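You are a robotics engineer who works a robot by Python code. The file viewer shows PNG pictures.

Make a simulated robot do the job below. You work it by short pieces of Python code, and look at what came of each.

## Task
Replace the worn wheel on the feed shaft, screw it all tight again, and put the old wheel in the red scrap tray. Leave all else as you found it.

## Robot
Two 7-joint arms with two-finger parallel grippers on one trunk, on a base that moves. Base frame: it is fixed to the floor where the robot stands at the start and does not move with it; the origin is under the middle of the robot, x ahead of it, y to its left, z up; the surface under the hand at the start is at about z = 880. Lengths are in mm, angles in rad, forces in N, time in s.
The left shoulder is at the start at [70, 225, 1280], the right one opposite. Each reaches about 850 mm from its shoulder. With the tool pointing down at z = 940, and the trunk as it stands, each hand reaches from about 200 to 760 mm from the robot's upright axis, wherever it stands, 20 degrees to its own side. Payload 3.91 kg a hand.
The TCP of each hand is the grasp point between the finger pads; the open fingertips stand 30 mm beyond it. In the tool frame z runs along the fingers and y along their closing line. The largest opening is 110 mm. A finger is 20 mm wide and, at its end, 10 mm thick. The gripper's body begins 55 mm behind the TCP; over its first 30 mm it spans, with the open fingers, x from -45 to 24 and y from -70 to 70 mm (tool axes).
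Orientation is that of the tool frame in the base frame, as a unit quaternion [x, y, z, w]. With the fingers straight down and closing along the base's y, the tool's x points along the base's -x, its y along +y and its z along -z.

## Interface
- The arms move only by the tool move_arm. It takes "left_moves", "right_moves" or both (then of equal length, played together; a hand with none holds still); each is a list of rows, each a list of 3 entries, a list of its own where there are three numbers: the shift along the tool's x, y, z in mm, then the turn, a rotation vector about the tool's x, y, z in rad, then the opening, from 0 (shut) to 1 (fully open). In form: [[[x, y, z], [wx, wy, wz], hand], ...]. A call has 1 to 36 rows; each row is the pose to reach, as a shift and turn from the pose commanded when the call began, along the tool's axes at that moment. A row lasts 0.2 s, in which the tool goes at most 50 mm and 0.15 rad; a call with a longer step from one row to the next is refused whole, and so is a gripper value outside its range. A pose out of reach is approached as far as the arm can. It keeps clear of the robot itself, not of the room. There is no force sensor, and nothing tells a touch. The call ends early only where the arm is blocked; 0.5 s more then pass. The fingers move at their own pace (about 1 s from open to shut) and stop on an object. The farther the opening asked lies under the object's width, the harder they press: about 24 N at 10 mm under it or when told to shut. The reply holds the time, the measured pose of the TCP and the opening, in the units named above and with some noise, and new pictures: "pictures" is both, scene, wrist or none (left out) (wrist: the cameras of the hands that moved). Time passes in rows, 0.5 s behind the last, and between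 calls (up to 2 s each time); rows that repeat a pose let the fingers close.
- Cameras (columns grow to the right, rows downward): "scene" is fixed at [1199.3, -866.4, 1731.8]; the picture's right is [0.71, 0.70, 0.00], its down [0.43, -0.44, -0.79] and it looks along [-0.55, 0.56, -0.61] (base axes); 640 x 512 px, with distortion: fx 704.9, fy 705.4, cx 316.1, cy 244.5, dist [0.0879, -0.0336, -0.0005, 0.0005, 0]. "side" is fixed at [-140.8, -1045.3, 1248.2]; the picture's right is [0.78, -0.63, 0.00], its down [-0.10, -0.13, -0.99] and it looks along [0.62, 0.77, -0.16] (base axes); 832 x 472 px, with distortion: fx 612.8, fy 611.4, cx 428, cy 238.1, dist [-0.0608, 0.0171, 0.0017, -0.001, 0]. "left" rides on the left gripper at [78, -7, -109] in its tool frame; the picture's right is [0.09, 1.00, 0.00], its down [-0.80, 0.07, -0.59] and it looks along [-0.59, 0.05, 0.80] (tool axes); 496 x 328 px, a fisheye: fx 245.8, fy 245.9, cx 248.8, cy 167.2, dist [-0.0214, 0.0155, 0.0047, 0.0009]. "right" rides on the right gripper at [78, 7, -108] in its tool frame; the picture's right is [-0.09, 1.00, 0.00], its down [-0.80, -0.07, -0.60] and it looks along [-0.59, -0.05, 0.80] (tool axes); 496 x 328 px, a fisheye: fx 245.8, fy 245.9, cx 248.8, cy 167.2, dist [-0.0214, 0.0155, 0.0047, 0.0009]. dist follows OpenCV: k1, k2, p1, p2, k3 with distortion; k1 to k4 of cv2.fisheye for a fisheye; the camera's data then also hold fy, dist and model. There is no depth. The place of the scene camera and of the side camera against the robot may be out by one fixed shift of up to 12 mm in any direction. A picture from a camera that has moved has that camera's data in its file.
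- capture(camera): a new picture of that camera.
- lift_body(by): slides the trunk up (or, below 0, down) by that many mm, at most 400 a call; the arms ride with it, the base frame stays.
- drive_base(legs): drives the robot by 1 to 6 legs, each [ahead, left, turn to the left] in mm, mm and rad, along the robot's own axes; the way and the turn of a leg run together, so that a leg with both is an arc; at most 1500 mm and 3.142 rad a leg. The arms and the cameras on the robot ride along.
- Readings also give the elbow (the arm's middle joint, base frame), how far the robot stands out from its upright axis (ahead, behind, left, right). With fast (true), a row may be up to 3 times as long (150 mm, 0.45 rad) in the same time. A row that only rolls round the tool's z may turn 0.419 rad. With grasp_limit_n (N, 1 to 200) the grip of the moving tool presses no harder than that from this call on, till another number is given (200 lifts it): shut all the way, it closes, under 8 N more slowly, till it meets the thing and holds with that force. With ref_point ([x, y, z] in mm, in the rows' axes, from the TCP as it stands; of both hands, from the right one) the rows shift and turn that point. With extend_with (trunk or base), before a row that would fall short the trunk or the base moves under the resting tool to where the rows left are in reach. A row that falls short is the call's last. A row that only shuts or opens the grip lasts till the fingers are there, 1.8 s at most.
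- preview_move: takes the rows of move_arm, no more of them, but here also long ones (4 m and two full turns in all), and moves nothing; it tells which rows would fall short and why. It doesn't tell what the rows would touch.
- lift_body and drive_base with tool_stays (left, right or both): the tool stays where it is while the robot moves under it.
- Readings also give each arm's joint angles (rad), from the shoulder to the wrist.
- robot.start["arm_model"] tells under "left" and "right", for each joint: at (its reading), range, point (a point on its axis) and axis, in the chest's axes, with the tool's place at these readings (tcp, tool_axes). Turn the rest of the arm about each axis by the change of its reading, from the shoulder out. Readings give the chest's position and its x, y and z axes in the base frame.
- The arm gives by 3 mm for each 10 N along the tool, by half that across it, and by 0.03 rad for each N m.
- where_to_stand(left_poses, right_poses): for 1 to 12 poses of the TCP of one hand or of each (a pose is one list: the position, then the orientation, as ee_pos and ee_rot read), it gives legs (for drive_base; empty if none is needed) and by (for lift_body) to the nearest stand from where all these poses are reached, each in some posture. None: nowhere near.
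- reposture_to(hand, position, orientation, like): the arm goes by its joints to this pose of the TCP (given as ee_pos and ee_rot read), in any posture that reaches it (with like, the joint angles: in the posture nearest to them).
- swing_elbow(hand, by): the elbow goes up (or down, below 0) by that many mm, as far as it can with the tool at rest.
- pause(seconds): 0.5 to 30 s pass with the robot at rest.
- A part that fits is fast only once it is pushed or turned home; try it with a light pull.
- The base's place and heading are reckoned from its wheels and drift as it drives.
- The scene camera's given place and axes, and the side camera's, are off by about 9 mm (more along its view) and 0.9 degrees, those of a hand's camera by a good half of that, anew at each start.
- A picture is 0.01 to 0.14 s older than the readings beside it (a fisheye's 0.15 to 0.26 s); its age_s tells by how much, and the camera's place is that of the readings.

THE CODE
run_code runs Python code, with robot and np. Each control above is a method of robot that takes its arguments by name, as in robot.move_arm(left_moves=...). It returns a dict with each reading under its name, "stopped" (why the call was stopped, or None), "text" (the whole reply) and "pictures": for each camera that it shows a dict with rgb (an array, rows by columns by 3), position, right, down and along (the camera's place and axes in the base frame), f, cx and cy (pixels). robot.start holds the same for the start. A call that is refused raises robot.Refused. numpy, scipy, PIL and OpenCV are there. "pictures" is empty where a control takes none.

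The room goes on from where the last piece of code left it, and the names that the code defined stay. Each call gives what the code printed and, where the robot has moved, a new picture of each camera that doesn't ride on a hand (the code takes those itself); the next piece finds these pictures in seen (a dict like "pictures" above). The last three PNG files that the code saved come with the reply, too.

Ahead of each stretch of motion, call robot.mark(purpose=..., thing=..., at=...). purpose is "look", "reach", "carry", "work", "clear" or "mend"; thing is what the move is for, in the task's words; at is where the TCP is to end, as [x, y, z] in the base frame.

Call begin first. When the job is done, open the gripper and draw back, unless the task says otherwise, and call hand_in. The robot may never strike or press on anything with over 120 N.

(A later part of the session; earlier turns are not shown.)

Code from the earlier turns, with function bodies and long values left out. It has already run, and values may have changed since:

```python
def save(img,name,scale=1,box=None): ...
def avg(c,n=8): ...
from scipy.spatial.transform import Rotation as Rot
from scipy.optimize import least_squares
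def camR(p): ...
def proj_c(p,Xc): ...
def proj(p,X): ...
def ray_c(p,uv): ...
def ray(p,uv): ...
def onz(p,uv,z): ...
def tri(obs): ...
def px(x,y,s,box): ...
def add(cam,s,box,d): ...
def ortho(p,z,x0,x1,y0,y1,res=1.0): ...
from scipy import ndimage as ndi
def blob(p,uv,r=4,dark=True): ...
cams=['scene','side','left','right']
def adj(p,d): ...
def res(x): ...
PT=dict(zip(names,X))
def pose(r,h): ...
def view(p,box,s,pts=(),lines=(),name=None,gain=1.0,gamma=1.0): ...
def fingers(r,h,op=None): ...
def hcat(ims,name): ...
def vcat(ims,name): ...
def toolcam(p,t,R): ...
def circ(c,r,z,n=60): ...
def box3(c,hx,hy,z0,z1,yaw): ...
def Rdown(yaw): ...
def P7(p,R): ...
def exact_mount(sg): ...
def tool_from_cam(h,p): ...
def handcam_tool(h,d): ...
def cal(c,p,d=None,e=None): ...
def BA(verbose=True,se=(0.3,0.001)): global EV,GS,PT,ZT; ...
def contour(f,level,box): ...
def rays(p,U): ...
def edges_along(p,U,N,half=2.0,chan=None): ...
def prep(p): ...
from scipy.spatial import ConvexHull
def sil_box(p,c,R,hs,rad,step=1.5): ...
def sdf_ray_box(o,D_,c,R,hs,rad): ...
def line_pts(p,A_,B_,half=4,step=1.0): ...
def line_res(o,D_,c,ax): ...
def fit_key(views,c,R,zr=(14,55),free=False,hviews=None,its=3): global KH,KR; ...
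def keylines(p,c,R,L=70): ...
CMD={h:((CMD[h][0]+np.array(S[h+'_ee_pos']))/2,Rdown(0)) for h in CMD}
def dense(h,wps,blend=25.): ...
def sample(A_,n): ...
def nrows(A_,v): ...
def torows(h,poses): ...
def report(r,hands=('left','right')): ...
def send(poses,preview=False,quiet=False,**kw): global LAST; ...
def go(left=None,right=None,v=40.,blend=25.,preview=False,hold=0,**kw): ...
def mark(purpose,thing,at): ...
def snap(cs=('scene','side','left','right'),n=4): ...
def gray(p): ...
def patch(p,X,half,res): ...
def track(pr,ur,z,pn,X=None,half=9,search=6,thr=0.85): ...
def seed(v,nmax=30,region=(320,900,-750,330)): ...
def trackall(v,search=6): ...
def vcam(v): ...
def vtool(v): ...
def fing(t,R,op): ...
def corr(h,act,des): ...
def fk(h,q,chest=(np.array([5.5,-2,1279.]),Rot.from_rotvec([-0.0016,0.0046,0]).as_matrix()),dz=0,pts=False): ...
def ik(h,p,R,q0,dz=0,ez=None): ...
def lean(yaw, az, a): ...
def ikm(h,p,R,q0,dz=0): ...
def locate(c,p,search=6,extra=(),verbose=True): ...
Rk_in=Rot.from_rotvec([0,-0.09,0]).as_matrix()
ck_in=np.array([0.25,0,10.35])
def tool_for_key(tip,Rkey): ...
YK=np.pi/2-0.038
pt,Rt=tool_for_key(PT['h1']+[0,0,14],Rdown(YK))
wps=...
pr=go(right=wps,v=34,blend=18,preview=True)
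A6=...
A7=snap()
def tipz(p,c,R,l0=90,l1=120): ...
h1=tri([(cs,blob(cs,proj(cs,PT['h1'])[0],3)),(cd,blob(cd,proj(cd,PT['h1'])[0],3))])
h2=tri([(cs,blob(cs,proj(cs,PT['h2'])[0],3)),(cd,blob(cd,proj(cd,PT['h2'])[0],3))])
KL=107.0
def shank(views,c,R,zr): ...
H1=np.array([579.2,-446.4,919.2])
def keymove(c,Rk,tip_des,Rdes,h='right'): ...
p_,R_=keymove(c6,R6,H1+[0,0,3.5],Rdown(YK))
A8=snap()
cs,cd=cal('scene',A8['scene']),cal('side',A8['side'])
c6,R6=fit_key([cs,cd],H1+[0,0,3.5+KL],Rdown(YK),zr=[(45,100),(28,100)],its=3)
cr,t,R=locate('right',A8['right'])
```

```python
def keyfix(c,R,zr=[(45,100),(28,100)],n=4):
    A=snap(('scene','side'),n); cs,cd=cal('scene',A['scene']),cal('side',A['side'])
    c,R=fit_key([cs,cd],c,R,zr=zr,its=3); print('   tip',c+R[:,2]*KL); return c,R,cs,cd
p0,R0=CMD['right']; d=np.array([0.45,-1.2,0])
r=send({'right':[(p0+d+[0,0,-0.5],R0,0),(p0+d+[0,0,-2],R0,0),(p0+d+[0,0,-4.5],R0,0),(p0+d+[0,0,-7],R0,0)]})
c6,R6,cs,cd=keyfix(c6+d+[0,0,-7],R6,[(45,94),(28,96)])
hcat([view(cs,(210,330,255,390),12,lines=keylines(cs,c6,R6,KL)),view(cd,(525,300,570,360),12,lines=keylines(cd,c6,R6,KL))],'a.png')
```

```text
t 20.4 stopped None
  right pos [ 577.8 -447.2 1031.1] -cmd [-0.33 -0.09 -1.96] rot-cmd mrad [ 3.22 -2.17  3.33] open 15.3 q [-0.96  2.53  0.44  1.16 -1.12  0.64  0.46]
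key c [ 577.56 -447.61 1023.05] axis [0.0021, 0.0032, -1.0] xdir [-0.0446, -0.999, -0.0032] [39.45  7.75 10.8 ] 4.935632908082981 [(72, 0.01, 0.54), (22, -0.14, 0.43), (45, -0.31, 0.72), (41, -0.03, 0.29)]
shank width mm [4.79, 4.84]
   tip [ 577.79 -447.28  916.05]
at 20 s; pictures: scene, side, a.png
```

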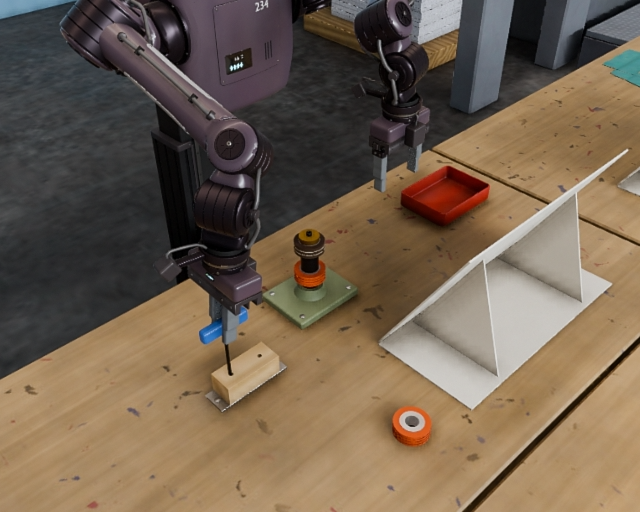

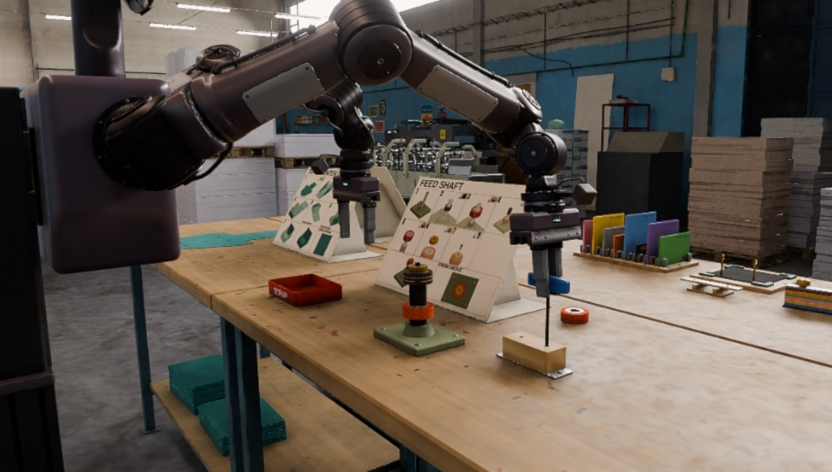

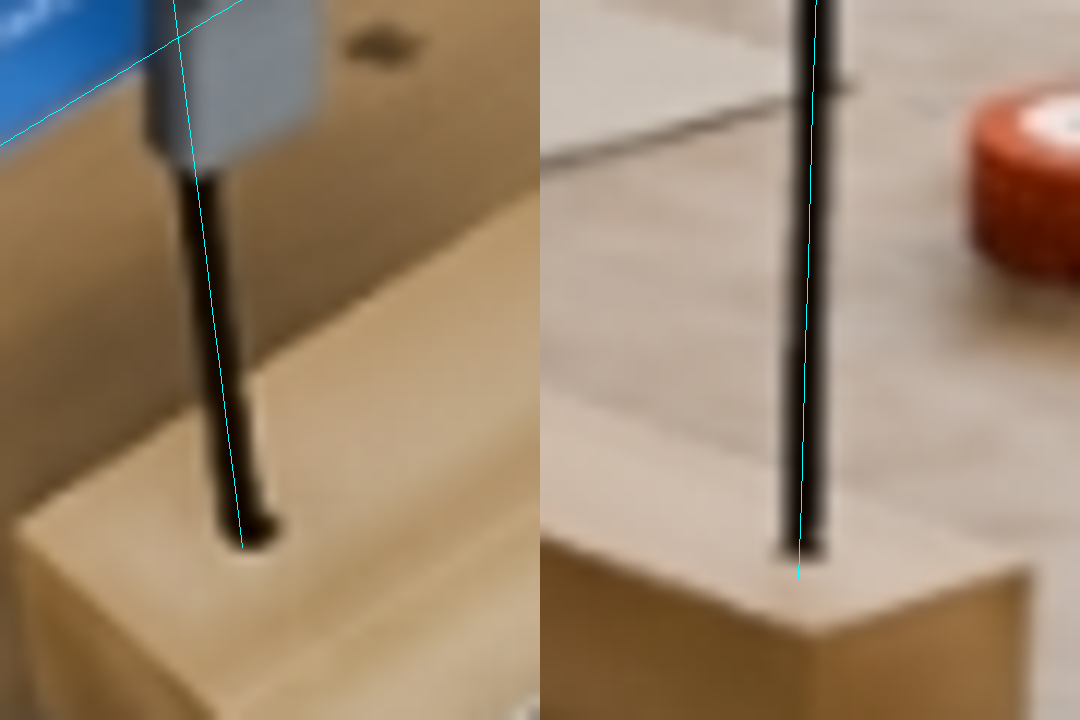

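```python
p0,R0=CMD['right']; d=np.array([1.0,0.7,0])
r=send({'right':[(p0+d*a+[0,0,-z],R0,0) for a,z in[(0.6,2),(1,7),(1,14),(1,21),(1,27),(1,30.5),(1,31.5)]]})
c6,R6,cs,cd=keyfix(c6+d+[0,0,-31.5],R6,[(45,62),(28,64)])
if c6[2]<992.8:
    p0,R0=CMD['right']; r=send({'right':[(p0,R0,0.26),(p0,R0,0.26),(p0,R0,0.26)]})
    A9=snap(); cs,cd=cal('scene',A9['scene']),cal('side',A9['side']); cr,t,R=locate('right',A9['right'])
    c6,R6=fit_key([cs,cd,cr],c6,R6,zr=[(45,62),(28,64),None],its=4); print('tip',c6+R6[:,2]*KL)
    print('key in tool',R.T@(c6-t),Rot.from_matrix(R.T@R6).as_rotvec()*1000)
    hcat([view(cs,(195,290,265,395),8,lines=keylines(cs,c6,R6,KL)),view(cd,(515,255,585,360),8,lines=keylines(cd,c6,R6,KL)),view(cr,(180,60,310,215),5.4,lines=keylines(cr,c6,R6,KL),gamma=0.7)],'a.png')
```

```text
t 22.3 stopped None
  right pos [ 579.3 -446.8  999.3] -cmd [ 0.17 -0.39 -2.26] rot-cmd mrad [3.33 3.31 0.17] open 15.3 q [-1.03  2.53  0.45  1.16 -1.07  0.6   0.5 ]
key c [ 578.83 -447.08  991.21] axis [-0.0022, 0.0026, -1.0] xdir [-0.046, -0.9989, -0.0025] [39.45  7.75 10.8 ] 4.935632908082981 [(76, 0.04, 0.48), (7, 0.05, 0.48), (43, -0.16, 0.77), (21, -0.04, 0.24)]
shank width mm [5.08, 4.51]
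   tip [ 578.59 -446.81  884.21]
t 23.2 stopped None
  right pos [ 579.7 -446.4  999.1] -cmd [ 0.57  0.01 -2.46] rot-cmd mrad [6.15 3.25 0.15] open 28.3 q [-1.03  2.53  0.45  1.15 -1.07  0.6   0.5 ]
locate right 14 pts rms 0.09 e [-1.49  1.08 -0.2 ] [ 1.58 -0.63 -1.44] tool [ 579.19 -445.14 1000.58]
key c [ 578.97 -447.08  994.03] axis [-0.0306, 0.0131, -0.9994] xdir [-0.0416, -0.9991, -0.0118] [39.45  7.75 10.8 ] 4.935632908082981 [(71, 0.34, 1.16), (7, -0.1, 0.34), (18, 0.06, 2.42), (22, -1.91, 2.24), (93, -0.04, 0.25)]
shank width mm [5.03, 4.34]
tip [ 575.7  -445.68  887.09]
key in tool [1.19 0.05 6.72] [ -18.89 -125.33   -3.43]
at 23 s; pictures: scene, side, a.png
```

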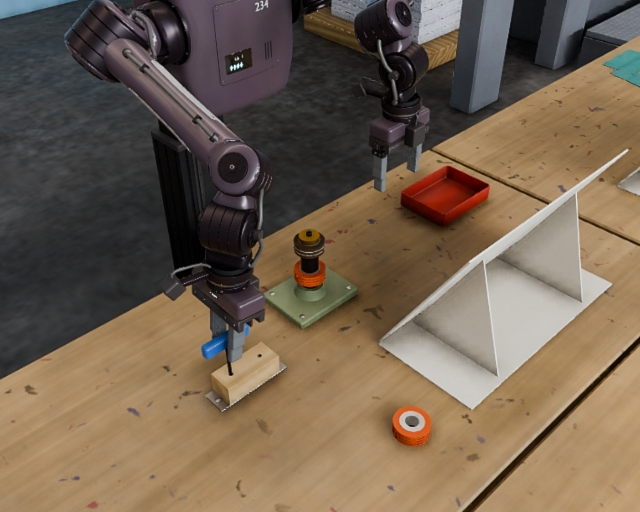

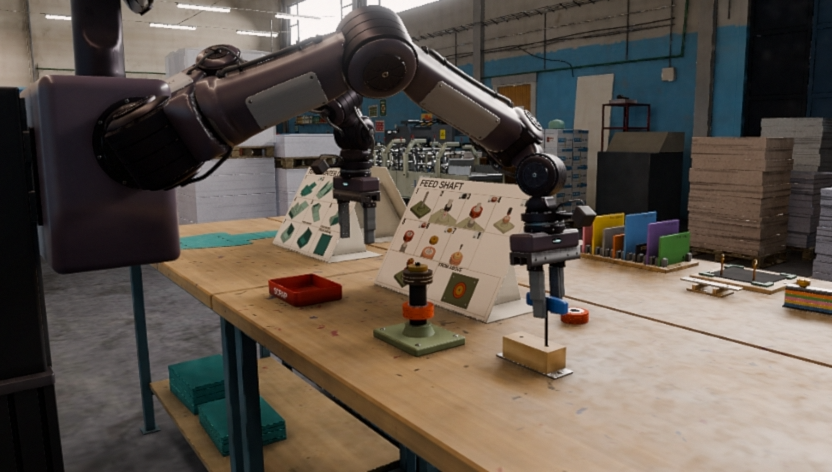

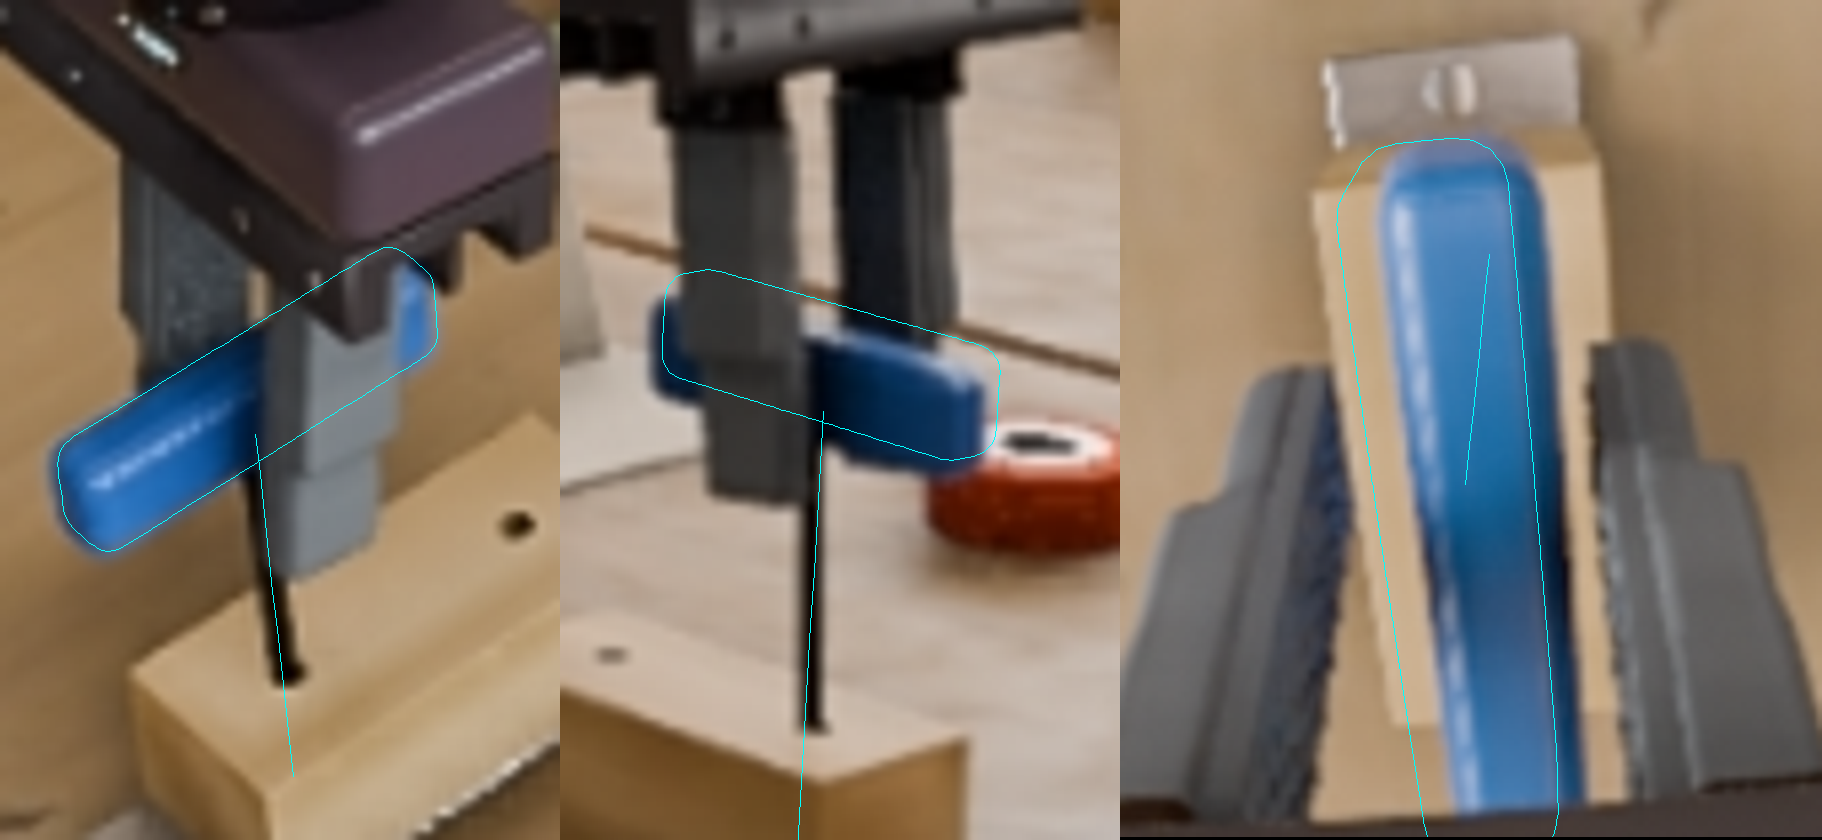

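```python
A9=snap(); cs,cd=cal('scene',A9['scene']),cal('side',A9['side']); cr,t,R=locate('right',A9['right'])
c6=np.array([575.8,-446.3,990.3]); R6=Rot.from_rotvec([0,-0.035,0]).as_matrix()@Rdown(YK)
c6,R6=fit_key([cs,cd],c6,R6,zr=[(45,62),(28,64)],its=4); print('tip',c6+R6[:,2]*KL)
print('key in tool',R.T@(c6-t),Rot.from_matrix(R.T@R6).as_rotvec()*1000)
c6,R6=fit_key([cs,cd,cr],c6,R6,zr=[(45,62),(28,64),None],its=4); print('tip',c6+R6[:,2]*KL)
print('key in tool',R.T@(c6-t),Rot.from_matrix(R.T@R6).as_rotvec()*1000)
hcat([view(cs,(195,290,265,395),8,lines=keylines(cs,c6,R6,KL)),view(cd,(515,255,585,360),8,lines=keylines(cd,c6,R6,KL)),view(cr,(180,60,310,215),5.4,lines=keylines(cr,c6,R6,KL),gamma=0.7)],'a.png')
```

```text
locate right 14 pts rms 0.08 e [-1.47  1.08 -0.2 ] [ 1.61 -0.56 -1.45] tool [ 579.2  -445.14 1000.57]
key c [ 575.95 -446.37  990.49] axis [0.0267, 0.0004, -0.9996] xdir [-0.0461, -0.9989, -0.0016] [39.45  7.75 10.8 ] 4.935632908082981 [(67, 0.08, 0.46), (8, 0.09, 0.38), (48, -0.04, 0.53), (21, 0.03, 0.31)]
shank width mm [5.02, 4.33]
tip [ 578.8  -446.33  883.53]
key in tool [ 0.21  3.07 10.21] [  38.62 -115.07    4.58]
key c [ 575.88 -446.27  990.54] axis [0.0289, -0.0013, -0.9996] xdir [-0.0414, -0.9991, 0.0001] [39.45  7.75 10.8 ] 4.935632908082981 [(67, 0.15, 0.48), (8, -0.09, 0.27), (48, -0.25, 0.63), (21, -0.08, 0.22), (180, 0.12, 0.47)]
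shank width mm [5.02, 4.33]
tip [ 578.98 -446.41  883.58]
key in tool [ 0.12  3.14 10.15] [  41.22 -113.43    0.04]
at 23 s; pictures: a.png
```

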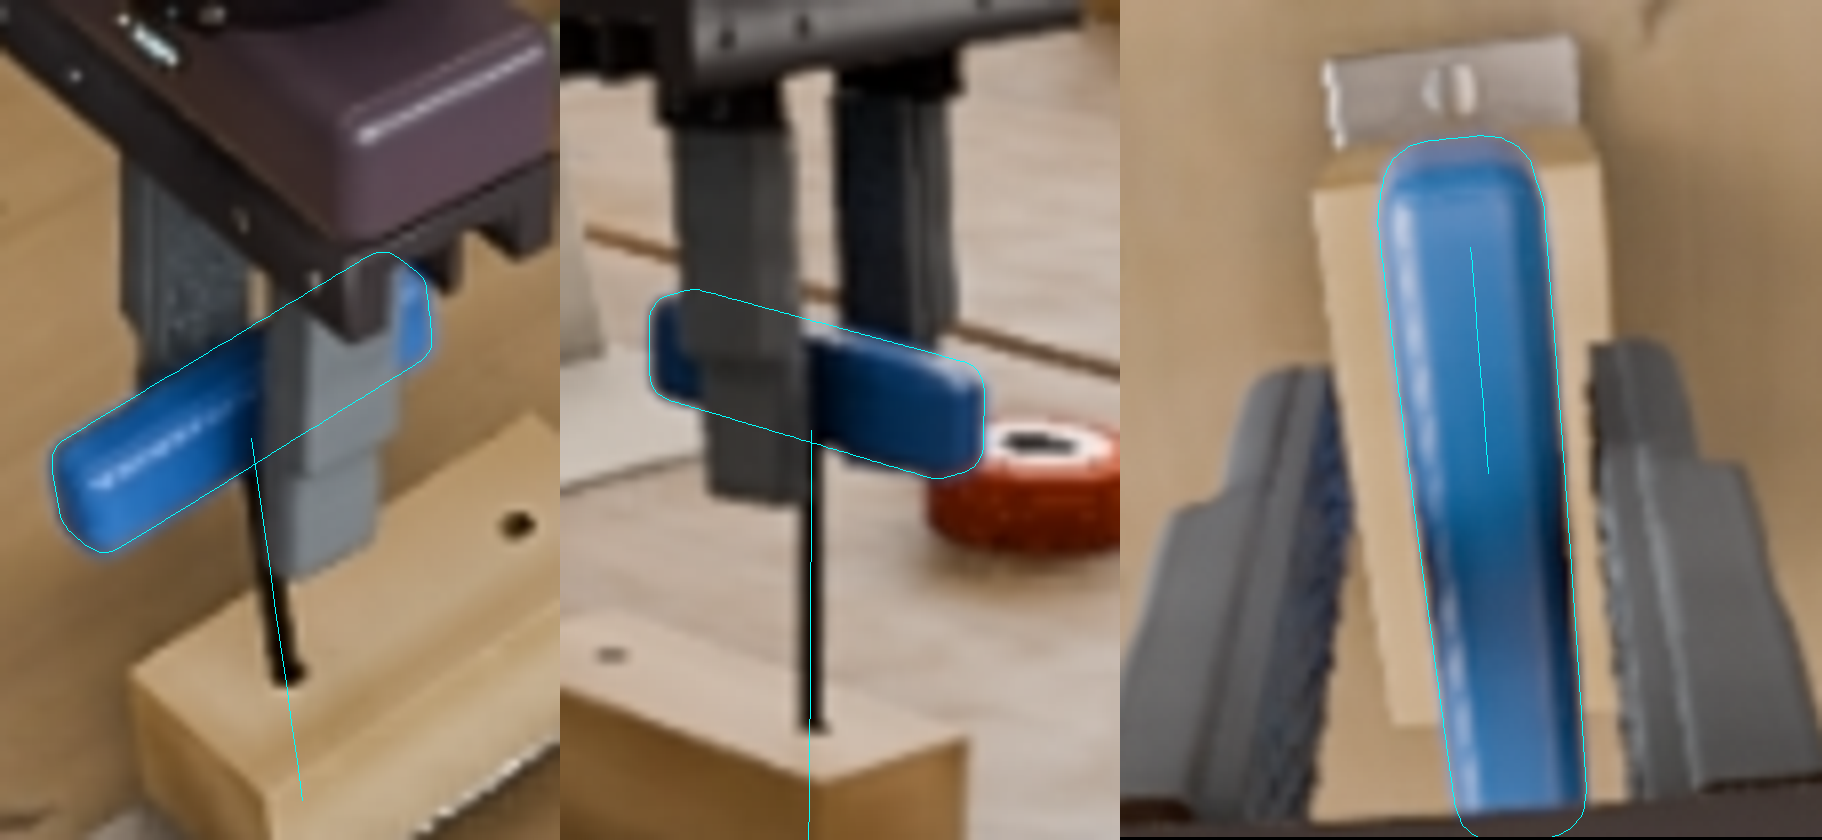

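```python
des=(np.array([579.1,-446.3,985.5]),Rdown(np.pi/2-0.041))
p_,R_=corr('right',(t,R),des)
r=go(right=[(p_,R_,0.26)],v=12,hold=2)
A10=snap(); cs,cd=cal('scene',A10['scene']),cal('side',A10['side']); cr,t,R=locate('right',A10['right'])
c6,R6=fit_key([cs,cd,cr],c6,R6,zr=[(50,62),(35,64),None],its=3); print('tip',c6+R6[:,2]*KL)
print('tool rot err',Rot.from_matrix(R@des[1].T).as_rotvec()*1000,'key in tool',R.T@(c6-t),Rot.from_matrix(R.T@R6).as_rotvec()*1000)
F=fing(t,R,r['right_opening'])
hcat([view(cs,(195,290,265,395),8,lines=F+keylines(cs,c6,R6,KL)),view(cd,(515,255,585,360),8,lines=F+keylines(cd,c6,R6,KL)),view(cr,(180,60,310,215),5.4,lines=F+keylines(cr,c6,R6,KL),gamma=0.7)],'a.png')
```

```text
t 24.9 stopped None
  right pos [ 578.8 -449.4  986.3] -cmd [-0.23 -1.83 -0.19] rot-cmd mrad [4.65 2.34 1.44] open 28.3 q [-1.07  2.47  0.47  1.12 -1.01  0.67  0.47]
locate right 12 pts rms 0.07 e [-1.23  0.04 -0.57] [0.37 0.35 0.3 ] tool [ 578.97 -447.93  986.78]
key c [ 575.76 -446.2   990.39] axis [0.0307, -0.0039, -0.9995] xdir [-0.0434, -0.9991, 0.0026] [39.45  7.75 10.8 ] 4.935632908082981 [(55, 0.51, 0.68), (5, 0.18, 0.26), (50, 0.01, 0.9), (17, -0.04, 0.13), (162, 0.16, 0.41)]
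shank width mm [5.65, 4.26]
tip [ 579.05 -446.62  883.44]
tool rot err [ 2.28 -0.19 -1.58] key in tool [-1.59  3.28 -3.61] [30.78  4.85  0.74]
at 25 s; pictures: scene, side, a.png
```

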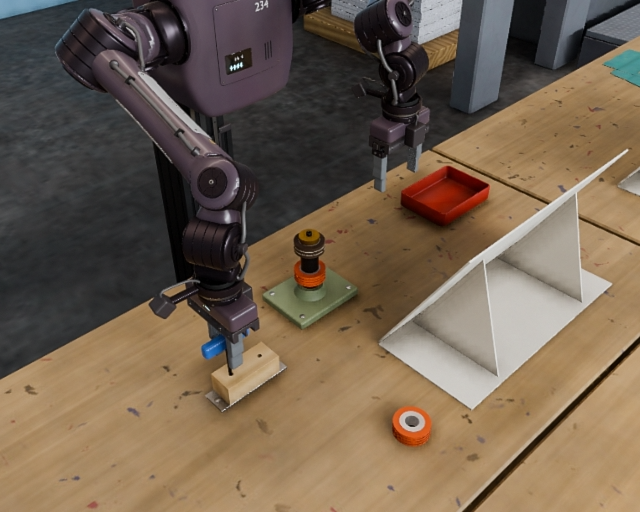

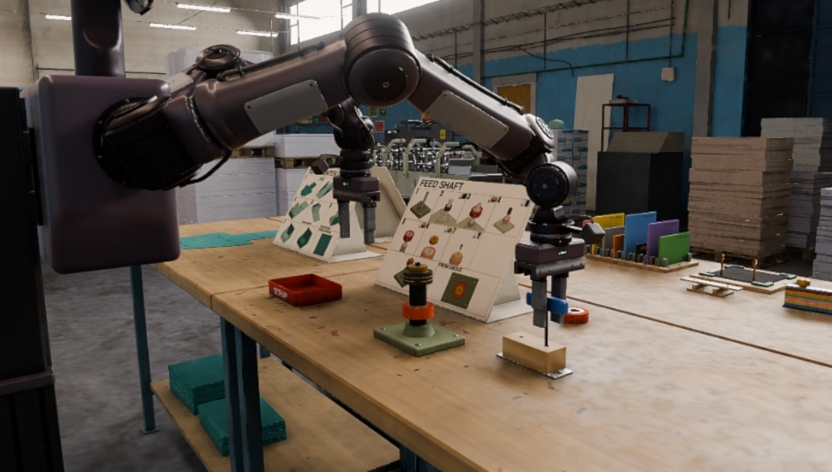

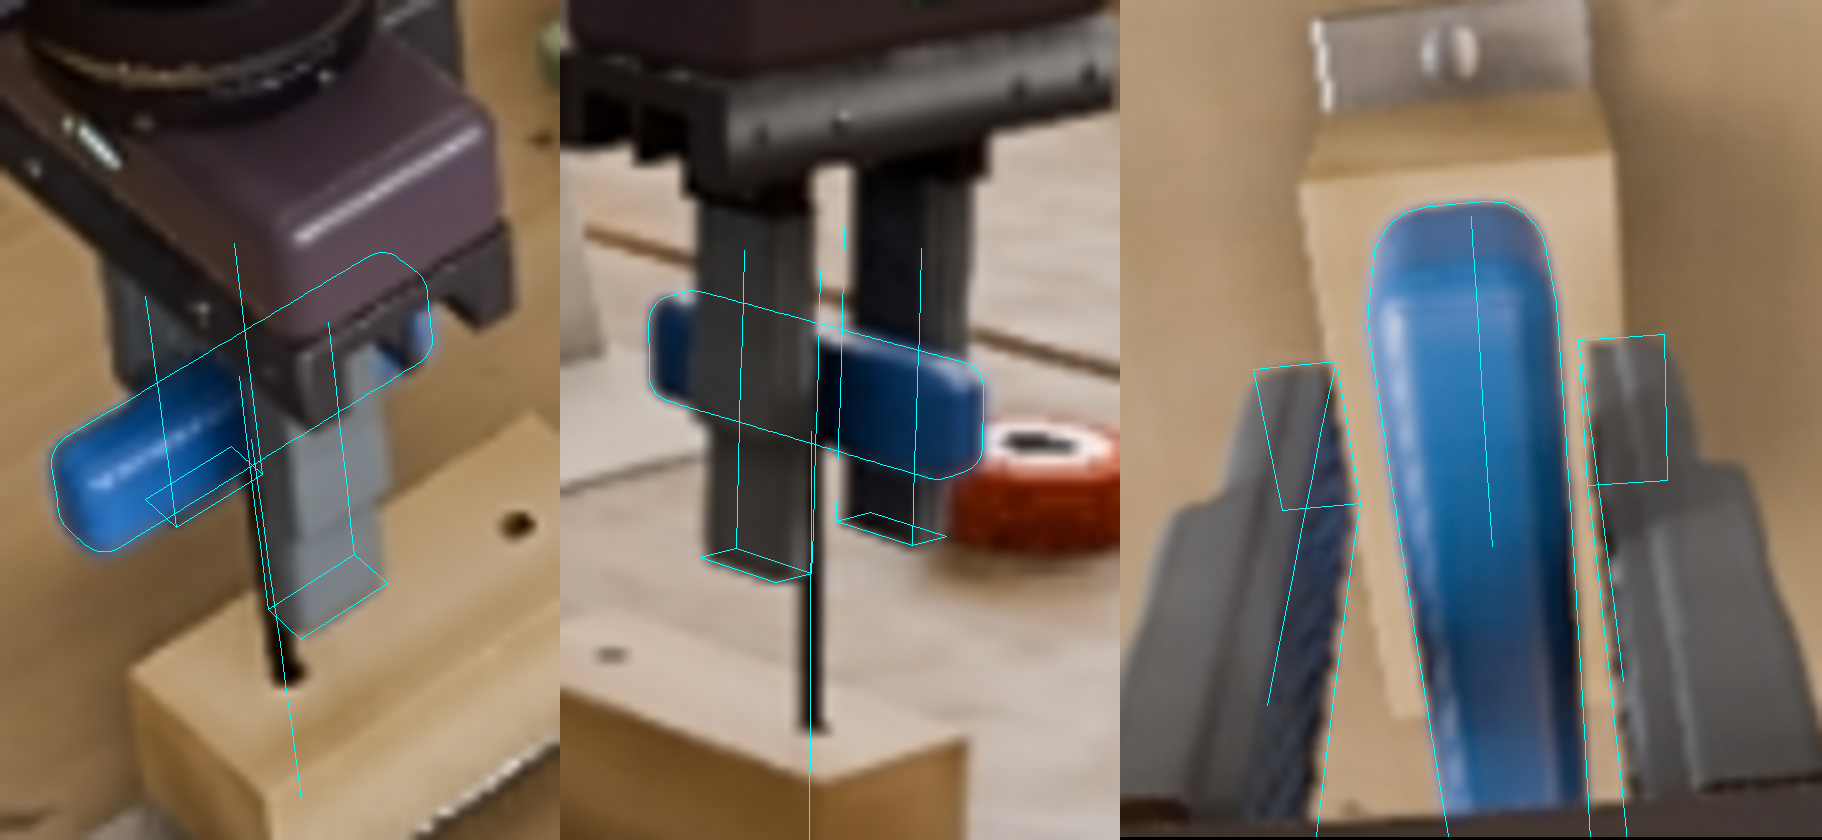

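```python
p0,R0=CMD['right']; p0=p0+[0,1.1,0]
r=send({'right':[(p0,R0,0.2),(p0,R0,0.2),(p0,R0,0),(p0,R0,0)]})
A11=snap(); cs,cd=cal('scene',A11['scene']),cal('side',A11['side']); cr,t,R=locate('right',A11['right'])
c6,R6=fit_key([cs,cd,cr],np.array([579,-446.3,990.5]),Rdown(YK),zr=[(50,62),(38,64),None],its=4); print('tip',c6+R6[:,2]*KL)
print('key in tool',R.T@(c6-t),Rot.from_matrix(R.T@R6).as_rotvec()*1000)
F=fing(t,R,r['right_opening'])
hcat([view(cs,(195,290,265,395),8,lines=F+keylines(cs,c6,R6,KL)),view(cd,(515,255,585,360),8,lines=F+keylines(cd,c6,R6,KL)),view(cr,(180,60,310,215),5.4,lines=F+keylines(cr,c6,R6,KL),gamma=0.7)],'a.png')
```

```text
t 26.3 stopped None
  right pos [ 577.9 -448.4  985.8] -cmd [-1.13 -1.93 -0.69] rot-cmd mrad [ 3.15 -1.88 -1.38] open 15.5 q [-1.06  2.46  0.48  1.13 -1.01  0.65  0.47]
locate right 13 pts rms 0.10 e [ 0.1   0.52 -1.09] [ 0.83 -0.36  0.7 ] tool [ 579.07 -446.92  986.2 ]
key c [ 579.44 -447.76  990.53] axis [-0.0075, 0.0102, -0.9999] xdir [-0.0528, -0.9986, -0.0098] [39.45  7.75 10.8 ] 4.935632908082981 [(54, 0.17, 0.73), (5, -0.53, 0.53), (48, 0.14, 0.86), (14, -0.13, 0.22), (146, -0.22, 0.71)]
shank width mm [5.2, 4.49]
tip [ 578.63 -446.67  883.54]
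key in tool [ 0.84 -0.42 -4.32] [-12.44 -11.98   9.26]
at 26 s; pictures: scene, side, a.png
```

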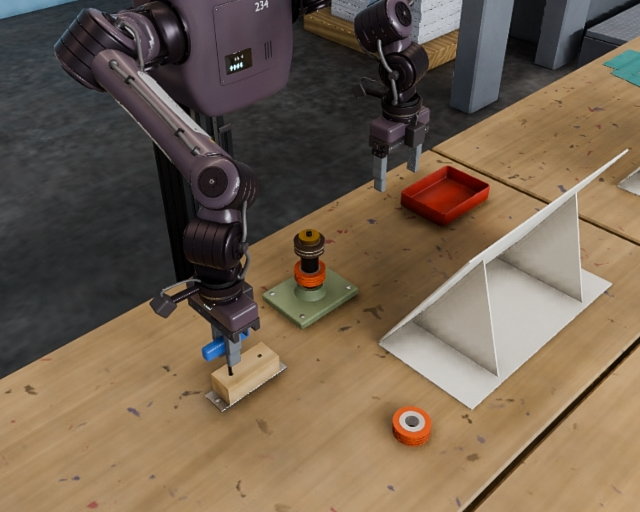

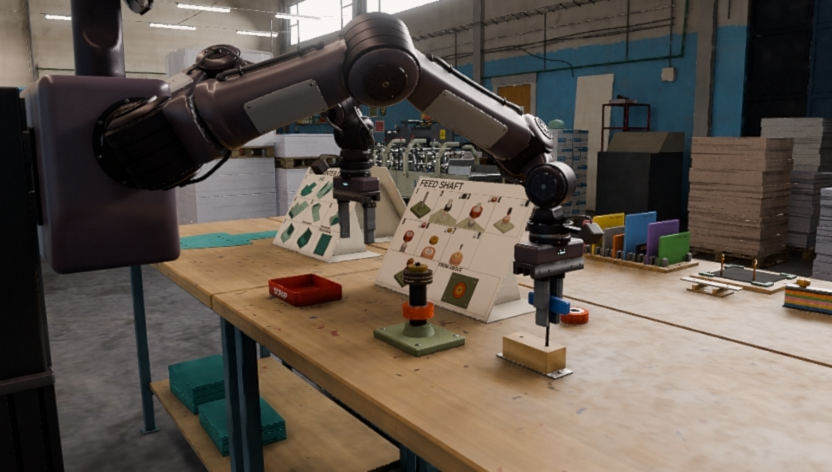

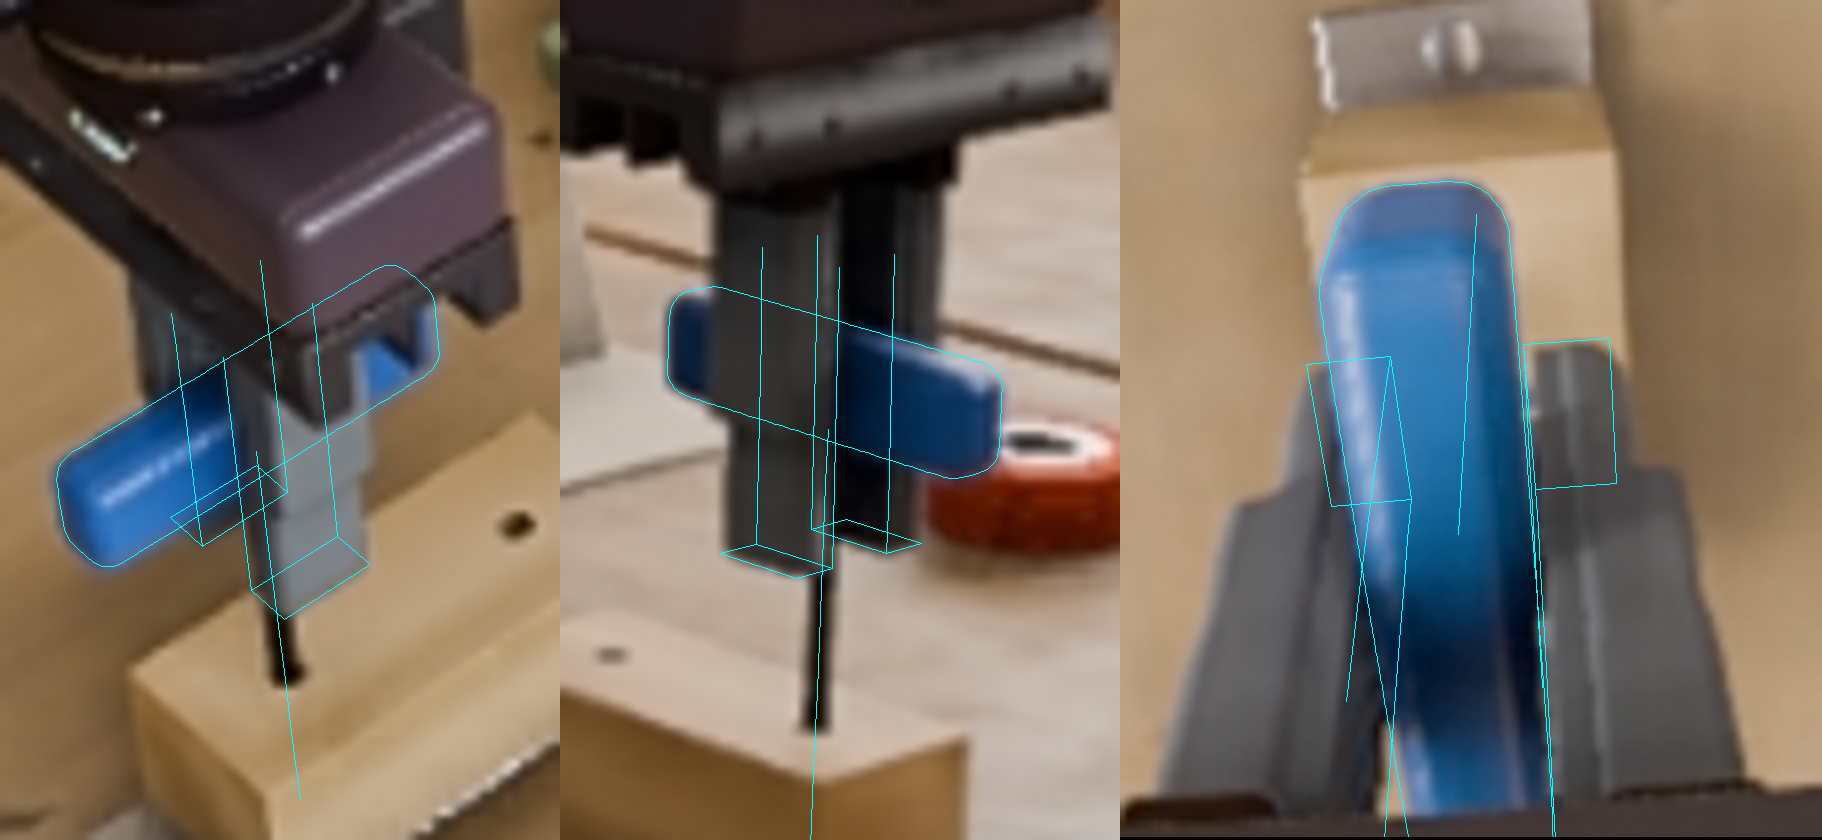

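```python
KEYHOME=(CMD['right'][0].copy(),CMD['right'][1].copy()); ref11=A11['right']
p0,R0=CMD['right']
r=send({'right':[(p0+[0,0,z],R0,0) for z in(1.5,5,10,16,23,31,39,46,50,51,51)]})
A12=snap(); cs,cd=cal('scene',A12['scene']),cal('side',A12['side']); cr,t,R=locate('right',A12['right'])
c6,R6=fit_key([cs,cd,cr],t+R@[0.8,-0.4,-4.3],R,zr=[(55,100),(38,100),None],its=4); print('tip',c6+R6[:,2]*KL)
print('key in tool',R.T@(c6-t),Rot.from_matrix(R.T@R6).as_rotvec()*1000,'tip in tool',R.T@(c6+R6[:,2]*KL-t))
hcat([view(cs,(195,290,265,395),8,lines=keylines(cs,c6,R6,KL)),view(cd,(515,255,585,360),8,lines=keylines(cd,c6,R6,KL)),view(cr,(180,60,310,215),5.4,lines=keylines(cr,c6,R6,KL),gamma=0.7)],'a.png')
```

```text
t 28.7 stopped None
  right pos [ 579.5 -447.2 1036.2] -cmd [ 0.47 -0.73 -1.29] rot-cmd mrad [ 1.76 -0.44 -1.38] open 15.5 q [-0.96  2.49  0.44  1.14 -1.09  0.72  0.43]
locate right 15 pts rms 0.09 e [-1.55 -0.05 -1.07] [ 2.15  2.21 -0.42] tool [ 578.07 -446.05 1036.09]
key c [ 578.51 -447.03 1040.59] axis [0.0004, 0.0139, -0.9999] xdir [-0.0541, -0.9984, -0.0139] [39.45  7.75 10.8 ] 4.935632908082981 [(63, -0.09, 0.41), (21, -0.08, 0.38), (53, -0.2, 1.17), (38, -0.03, 0.38), (136, 0.09, 0.82)]
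shank width mm [4.67, 4.64]
tip [ 578.55 -445.54  933.6 ]
key in tool [ 0.97 -0.5  -4.5 ] [ -4.53 -15.52  10.74] tip in tool [ -0.69  -0.02 102.49]
at 29 s; pictures: scene, side, a.png
```

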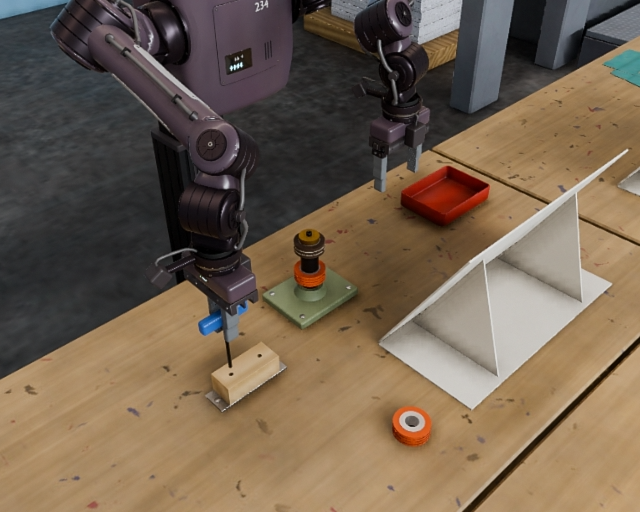

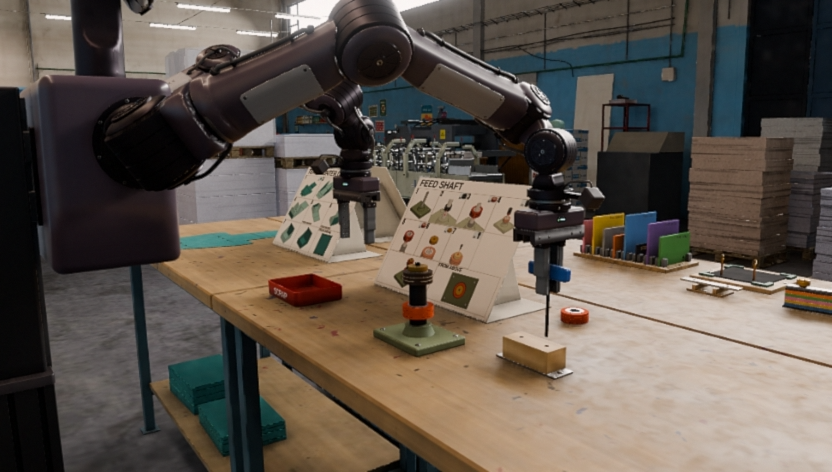

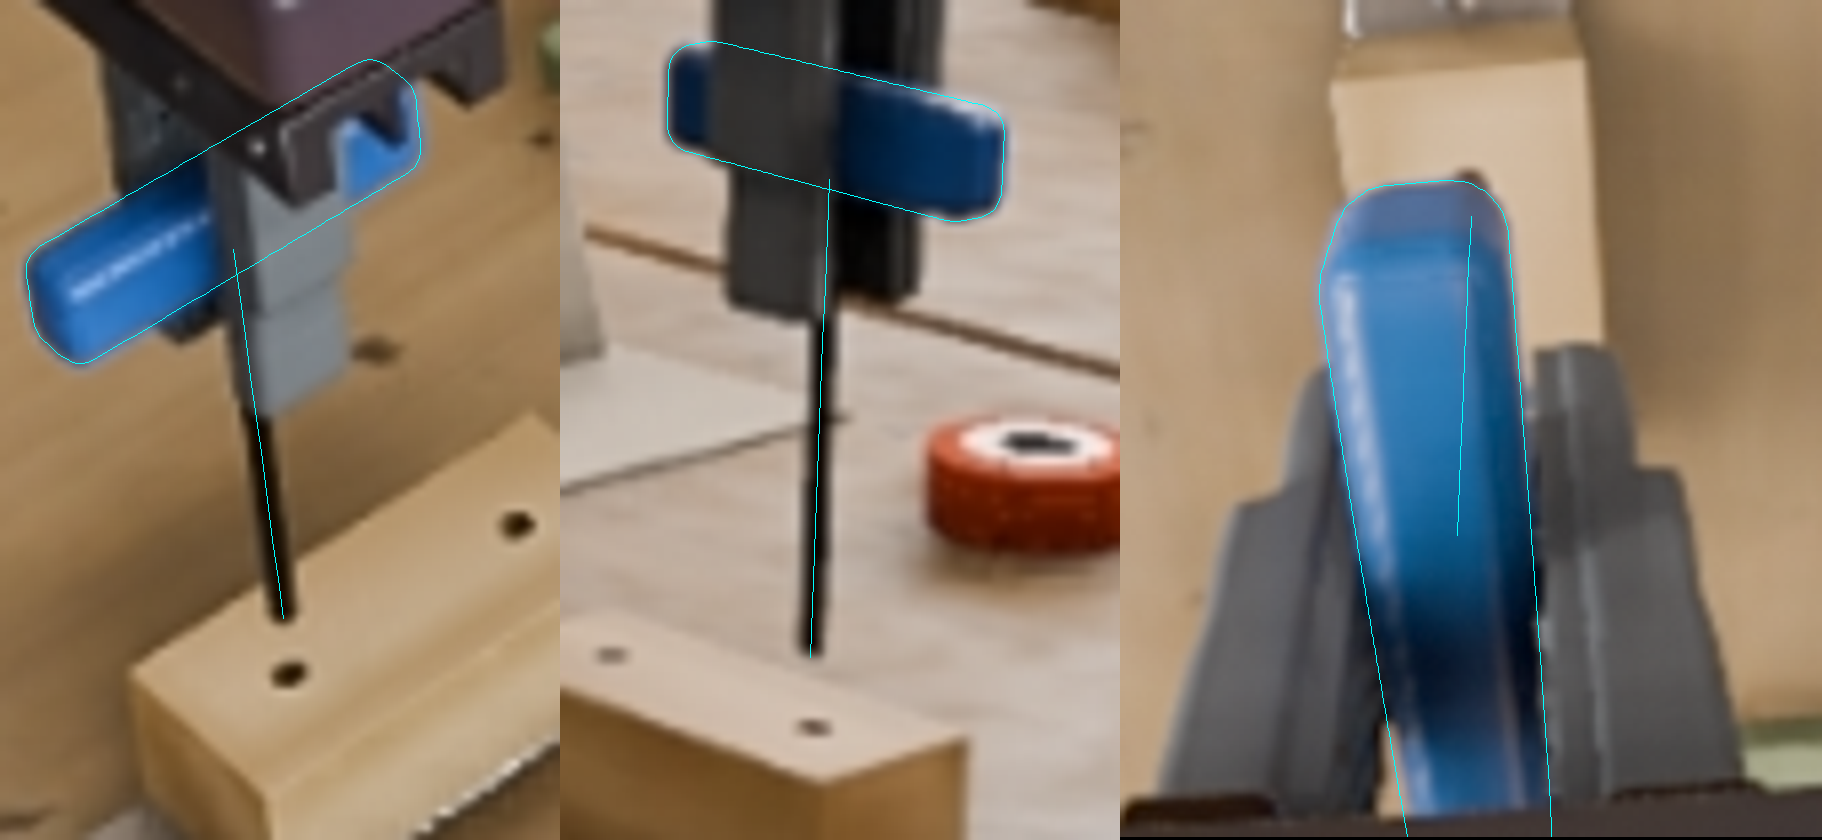

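```python
def sil_cyl(p,c,r,z0,z1,step=1.0,ax=None):
    X=np.vstack([circ(c,r,z0,90),circ(c,r,z1,90)]); cc=X.mean(0)
    a=cc-p['position']; a/=np.linalg.norm(a); e1=np.cross(a,[0.3,0.5,0.8]); e1/=np.linalg.norm(e1); e2=np.cross(a,e1)
    Y=X-p['position']; uv=np.c_[Y@e1,Y@e2]/(Y@a)[:,None]
    H=X[ConvexHull(uv).vertices]; H=np.vstack([H,H[:1]])
    L=np.r_[0,np.cumsum(np.linalg.norm(np.diff(proj(p,H),axis=0),axis=1))]
    s=np.arange(0,L[-1],step); Q=lambda s:np.c_[[np.interp(s%L[-1],L,H[:,k]) for k in range(3)]].T
    U=proj(p,Q(s)); T_=proj(p,Q(s+0.3))-proj(p,Q(s-0.3)); T_/=np.linalg.norm(T_,axis=1)[:,None]
    return U,np.c_[T_[:,1],-T_[:,0]],Q(s)
def sdf_ray_cyl(o,D_,c,r,z0,z1):
    cc=np.array([c[0],c[1],(z0+z1)/2]); o2=o-cc; t0=-(D_@o2); lo=t0-50; hi=t0+50
    def f(t):
        X=o2+t[:,None]*D_; q=np.c_[np.hypot(X[:,0],X[:,1])-r,np.abs(X[:,2])-(z1-z0)/2]
        return np.linalg.norm(np.maximum(q,0),axis=1)+np.minimum(q.max(1),0)
    for i in range(34):
        a=lo+(hi-lo)*0.382; b=lo+(hi-lo)*0.618; m=f(a)<f(b); hi=np.where(m,b,hi); lo=np.where(m,lo,a)
    return f((lo+hi)/2)
def fit_cyl(views,x,free=(0,1,2,3,4),its=3,keep=None,half=1.5,minw=8,tag='cyl',rigid=False):
    x=np.array(x,float); free=list(free)
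    for it in range(its):
        data=[]
        for i,p in enumerate(views):
            prep(p); U,N,Q=sil_cyl(p,x[:2],*x[2:]); H_,W_=p['rgb'].shape[:2]
            m=(U[:,0]>3)&(U[:,1]>3)&(U[:,0]<W_-4)&(U[:,1]<H_-4)
            if keep is not None: m&=keep(i,U,Q)
            U,N=U[m],N[m]; o,w=edges_along(p,U,N,half=half+(1 if it==0 else 0)); ok=np.isfinite(o)&(w>minw)
            data.append((p,rays(p,(U+N*o[:,None])[ok]).reshape(-1,3)))
        def full(d):
            y=x.copy(); y[free]+=d
            if rigid: y[3]=y[4]-(x[4]-x[3])
            return y
        def res(d,split=False):
            y=full(d); r=[sdf_ray_cyl(p['position'],D_,y[:2],*y[2:])*p['f']/np.linalg.norm(np.r_[y[:2],y[4]]-p['position'])/0.25 for p,D_ in data]
            return r if split else np.concatenate(r+[d/20])
        s=least_squares(res,np.zeros(len(free)),loss='cauchy',diff_step=None); rr=res(s.x,True); x=full(s.x)
    print(tag,x,[(len(a),round(float(np.median(a)),2),round(float(np.median(np.abs(a))),2)) for a in rr if len(a)]); return x
def cyl_lines(x): return [circ(x[:2],x[2],x[3]),circ(x[:2],x[2],x[4])]
AS=snap(('scene','side','left'),10); cs,cd=cal('scene',AS['scene']),cal('side',AS['side']); cl,tl,Rl=locate('left',AS['left'])
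cap=fit_cyl([cs,cd,cl],[508.3,-206,18,1011,1020],tag='cap')
head=fit_cyl([cs,cd,cl],[508.3,-206,4.3,1020,1025],tag='head',half=1.0)
oldw=fit_cyl([cs,cd,cl],[508.3,-206,26.5,990,1010],tag='old wheel')
spc=fit_cyl([cs,cd],[508.3,-206,15,950,990],free=(0,1,2),tag='spacer',keep=lambda i,U,Q:(Q[:,2]>958)&(Q[:,2]<982))
L=cyl_lines(cap)+cyl_lines(head)+cyl_lines(oldw)
hcat([view(cs,(288,222,332,266),14,lines=L,gamma=0.7),view(cd,(396,252,440,296),14,lines=L,gamma=0.7),view(cl,(0,80,62,142),10,lines=L,gamma=0.6)],'a.png')
wps=[([574,-425,1100],Rdown(1.3),0),([540,-310,1140],Rdown(0.45),0),([515,-225,1142],Rdown(-0.15),0),([508.3,-206,1137],Rdown(-0.25),0)]
pr=go(right=wps,v=34,blend=18,preview=True)
```

```text
locate left 31 pts rms 0.10 e [-0.69  0.04  2.64] [ 0.46 -2.42 -2.18] tool [ 516.98   11.46 1067.58]
cap [ 508.5  -205.78   17.96 1011.86 1020.17] [(58, -0.13, 0.77), (33, -0.26, 0.99), (96, -0.04, 0.36)]
head [ 508.34 -206.05    4.7  1020.27 1025.18] [(19, -0.02, 0.39), (17, -0.86, 0.86), (30, 0.11, 0.35)]
old wheel [ 508.24 -205.93   26.49  990.   1010.95] [(85, 0.04, 0.83), (75, -0.71, 0.9), (133, -0.03, 0.46)]
spacer [ 508.11 -205.8    15.36  950.    990.  ] [(22, 0.37, 0.58), (26, -0.11, 0.15)]
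every row is in reach
at 29 s; pictures: scene, side, a.png
```

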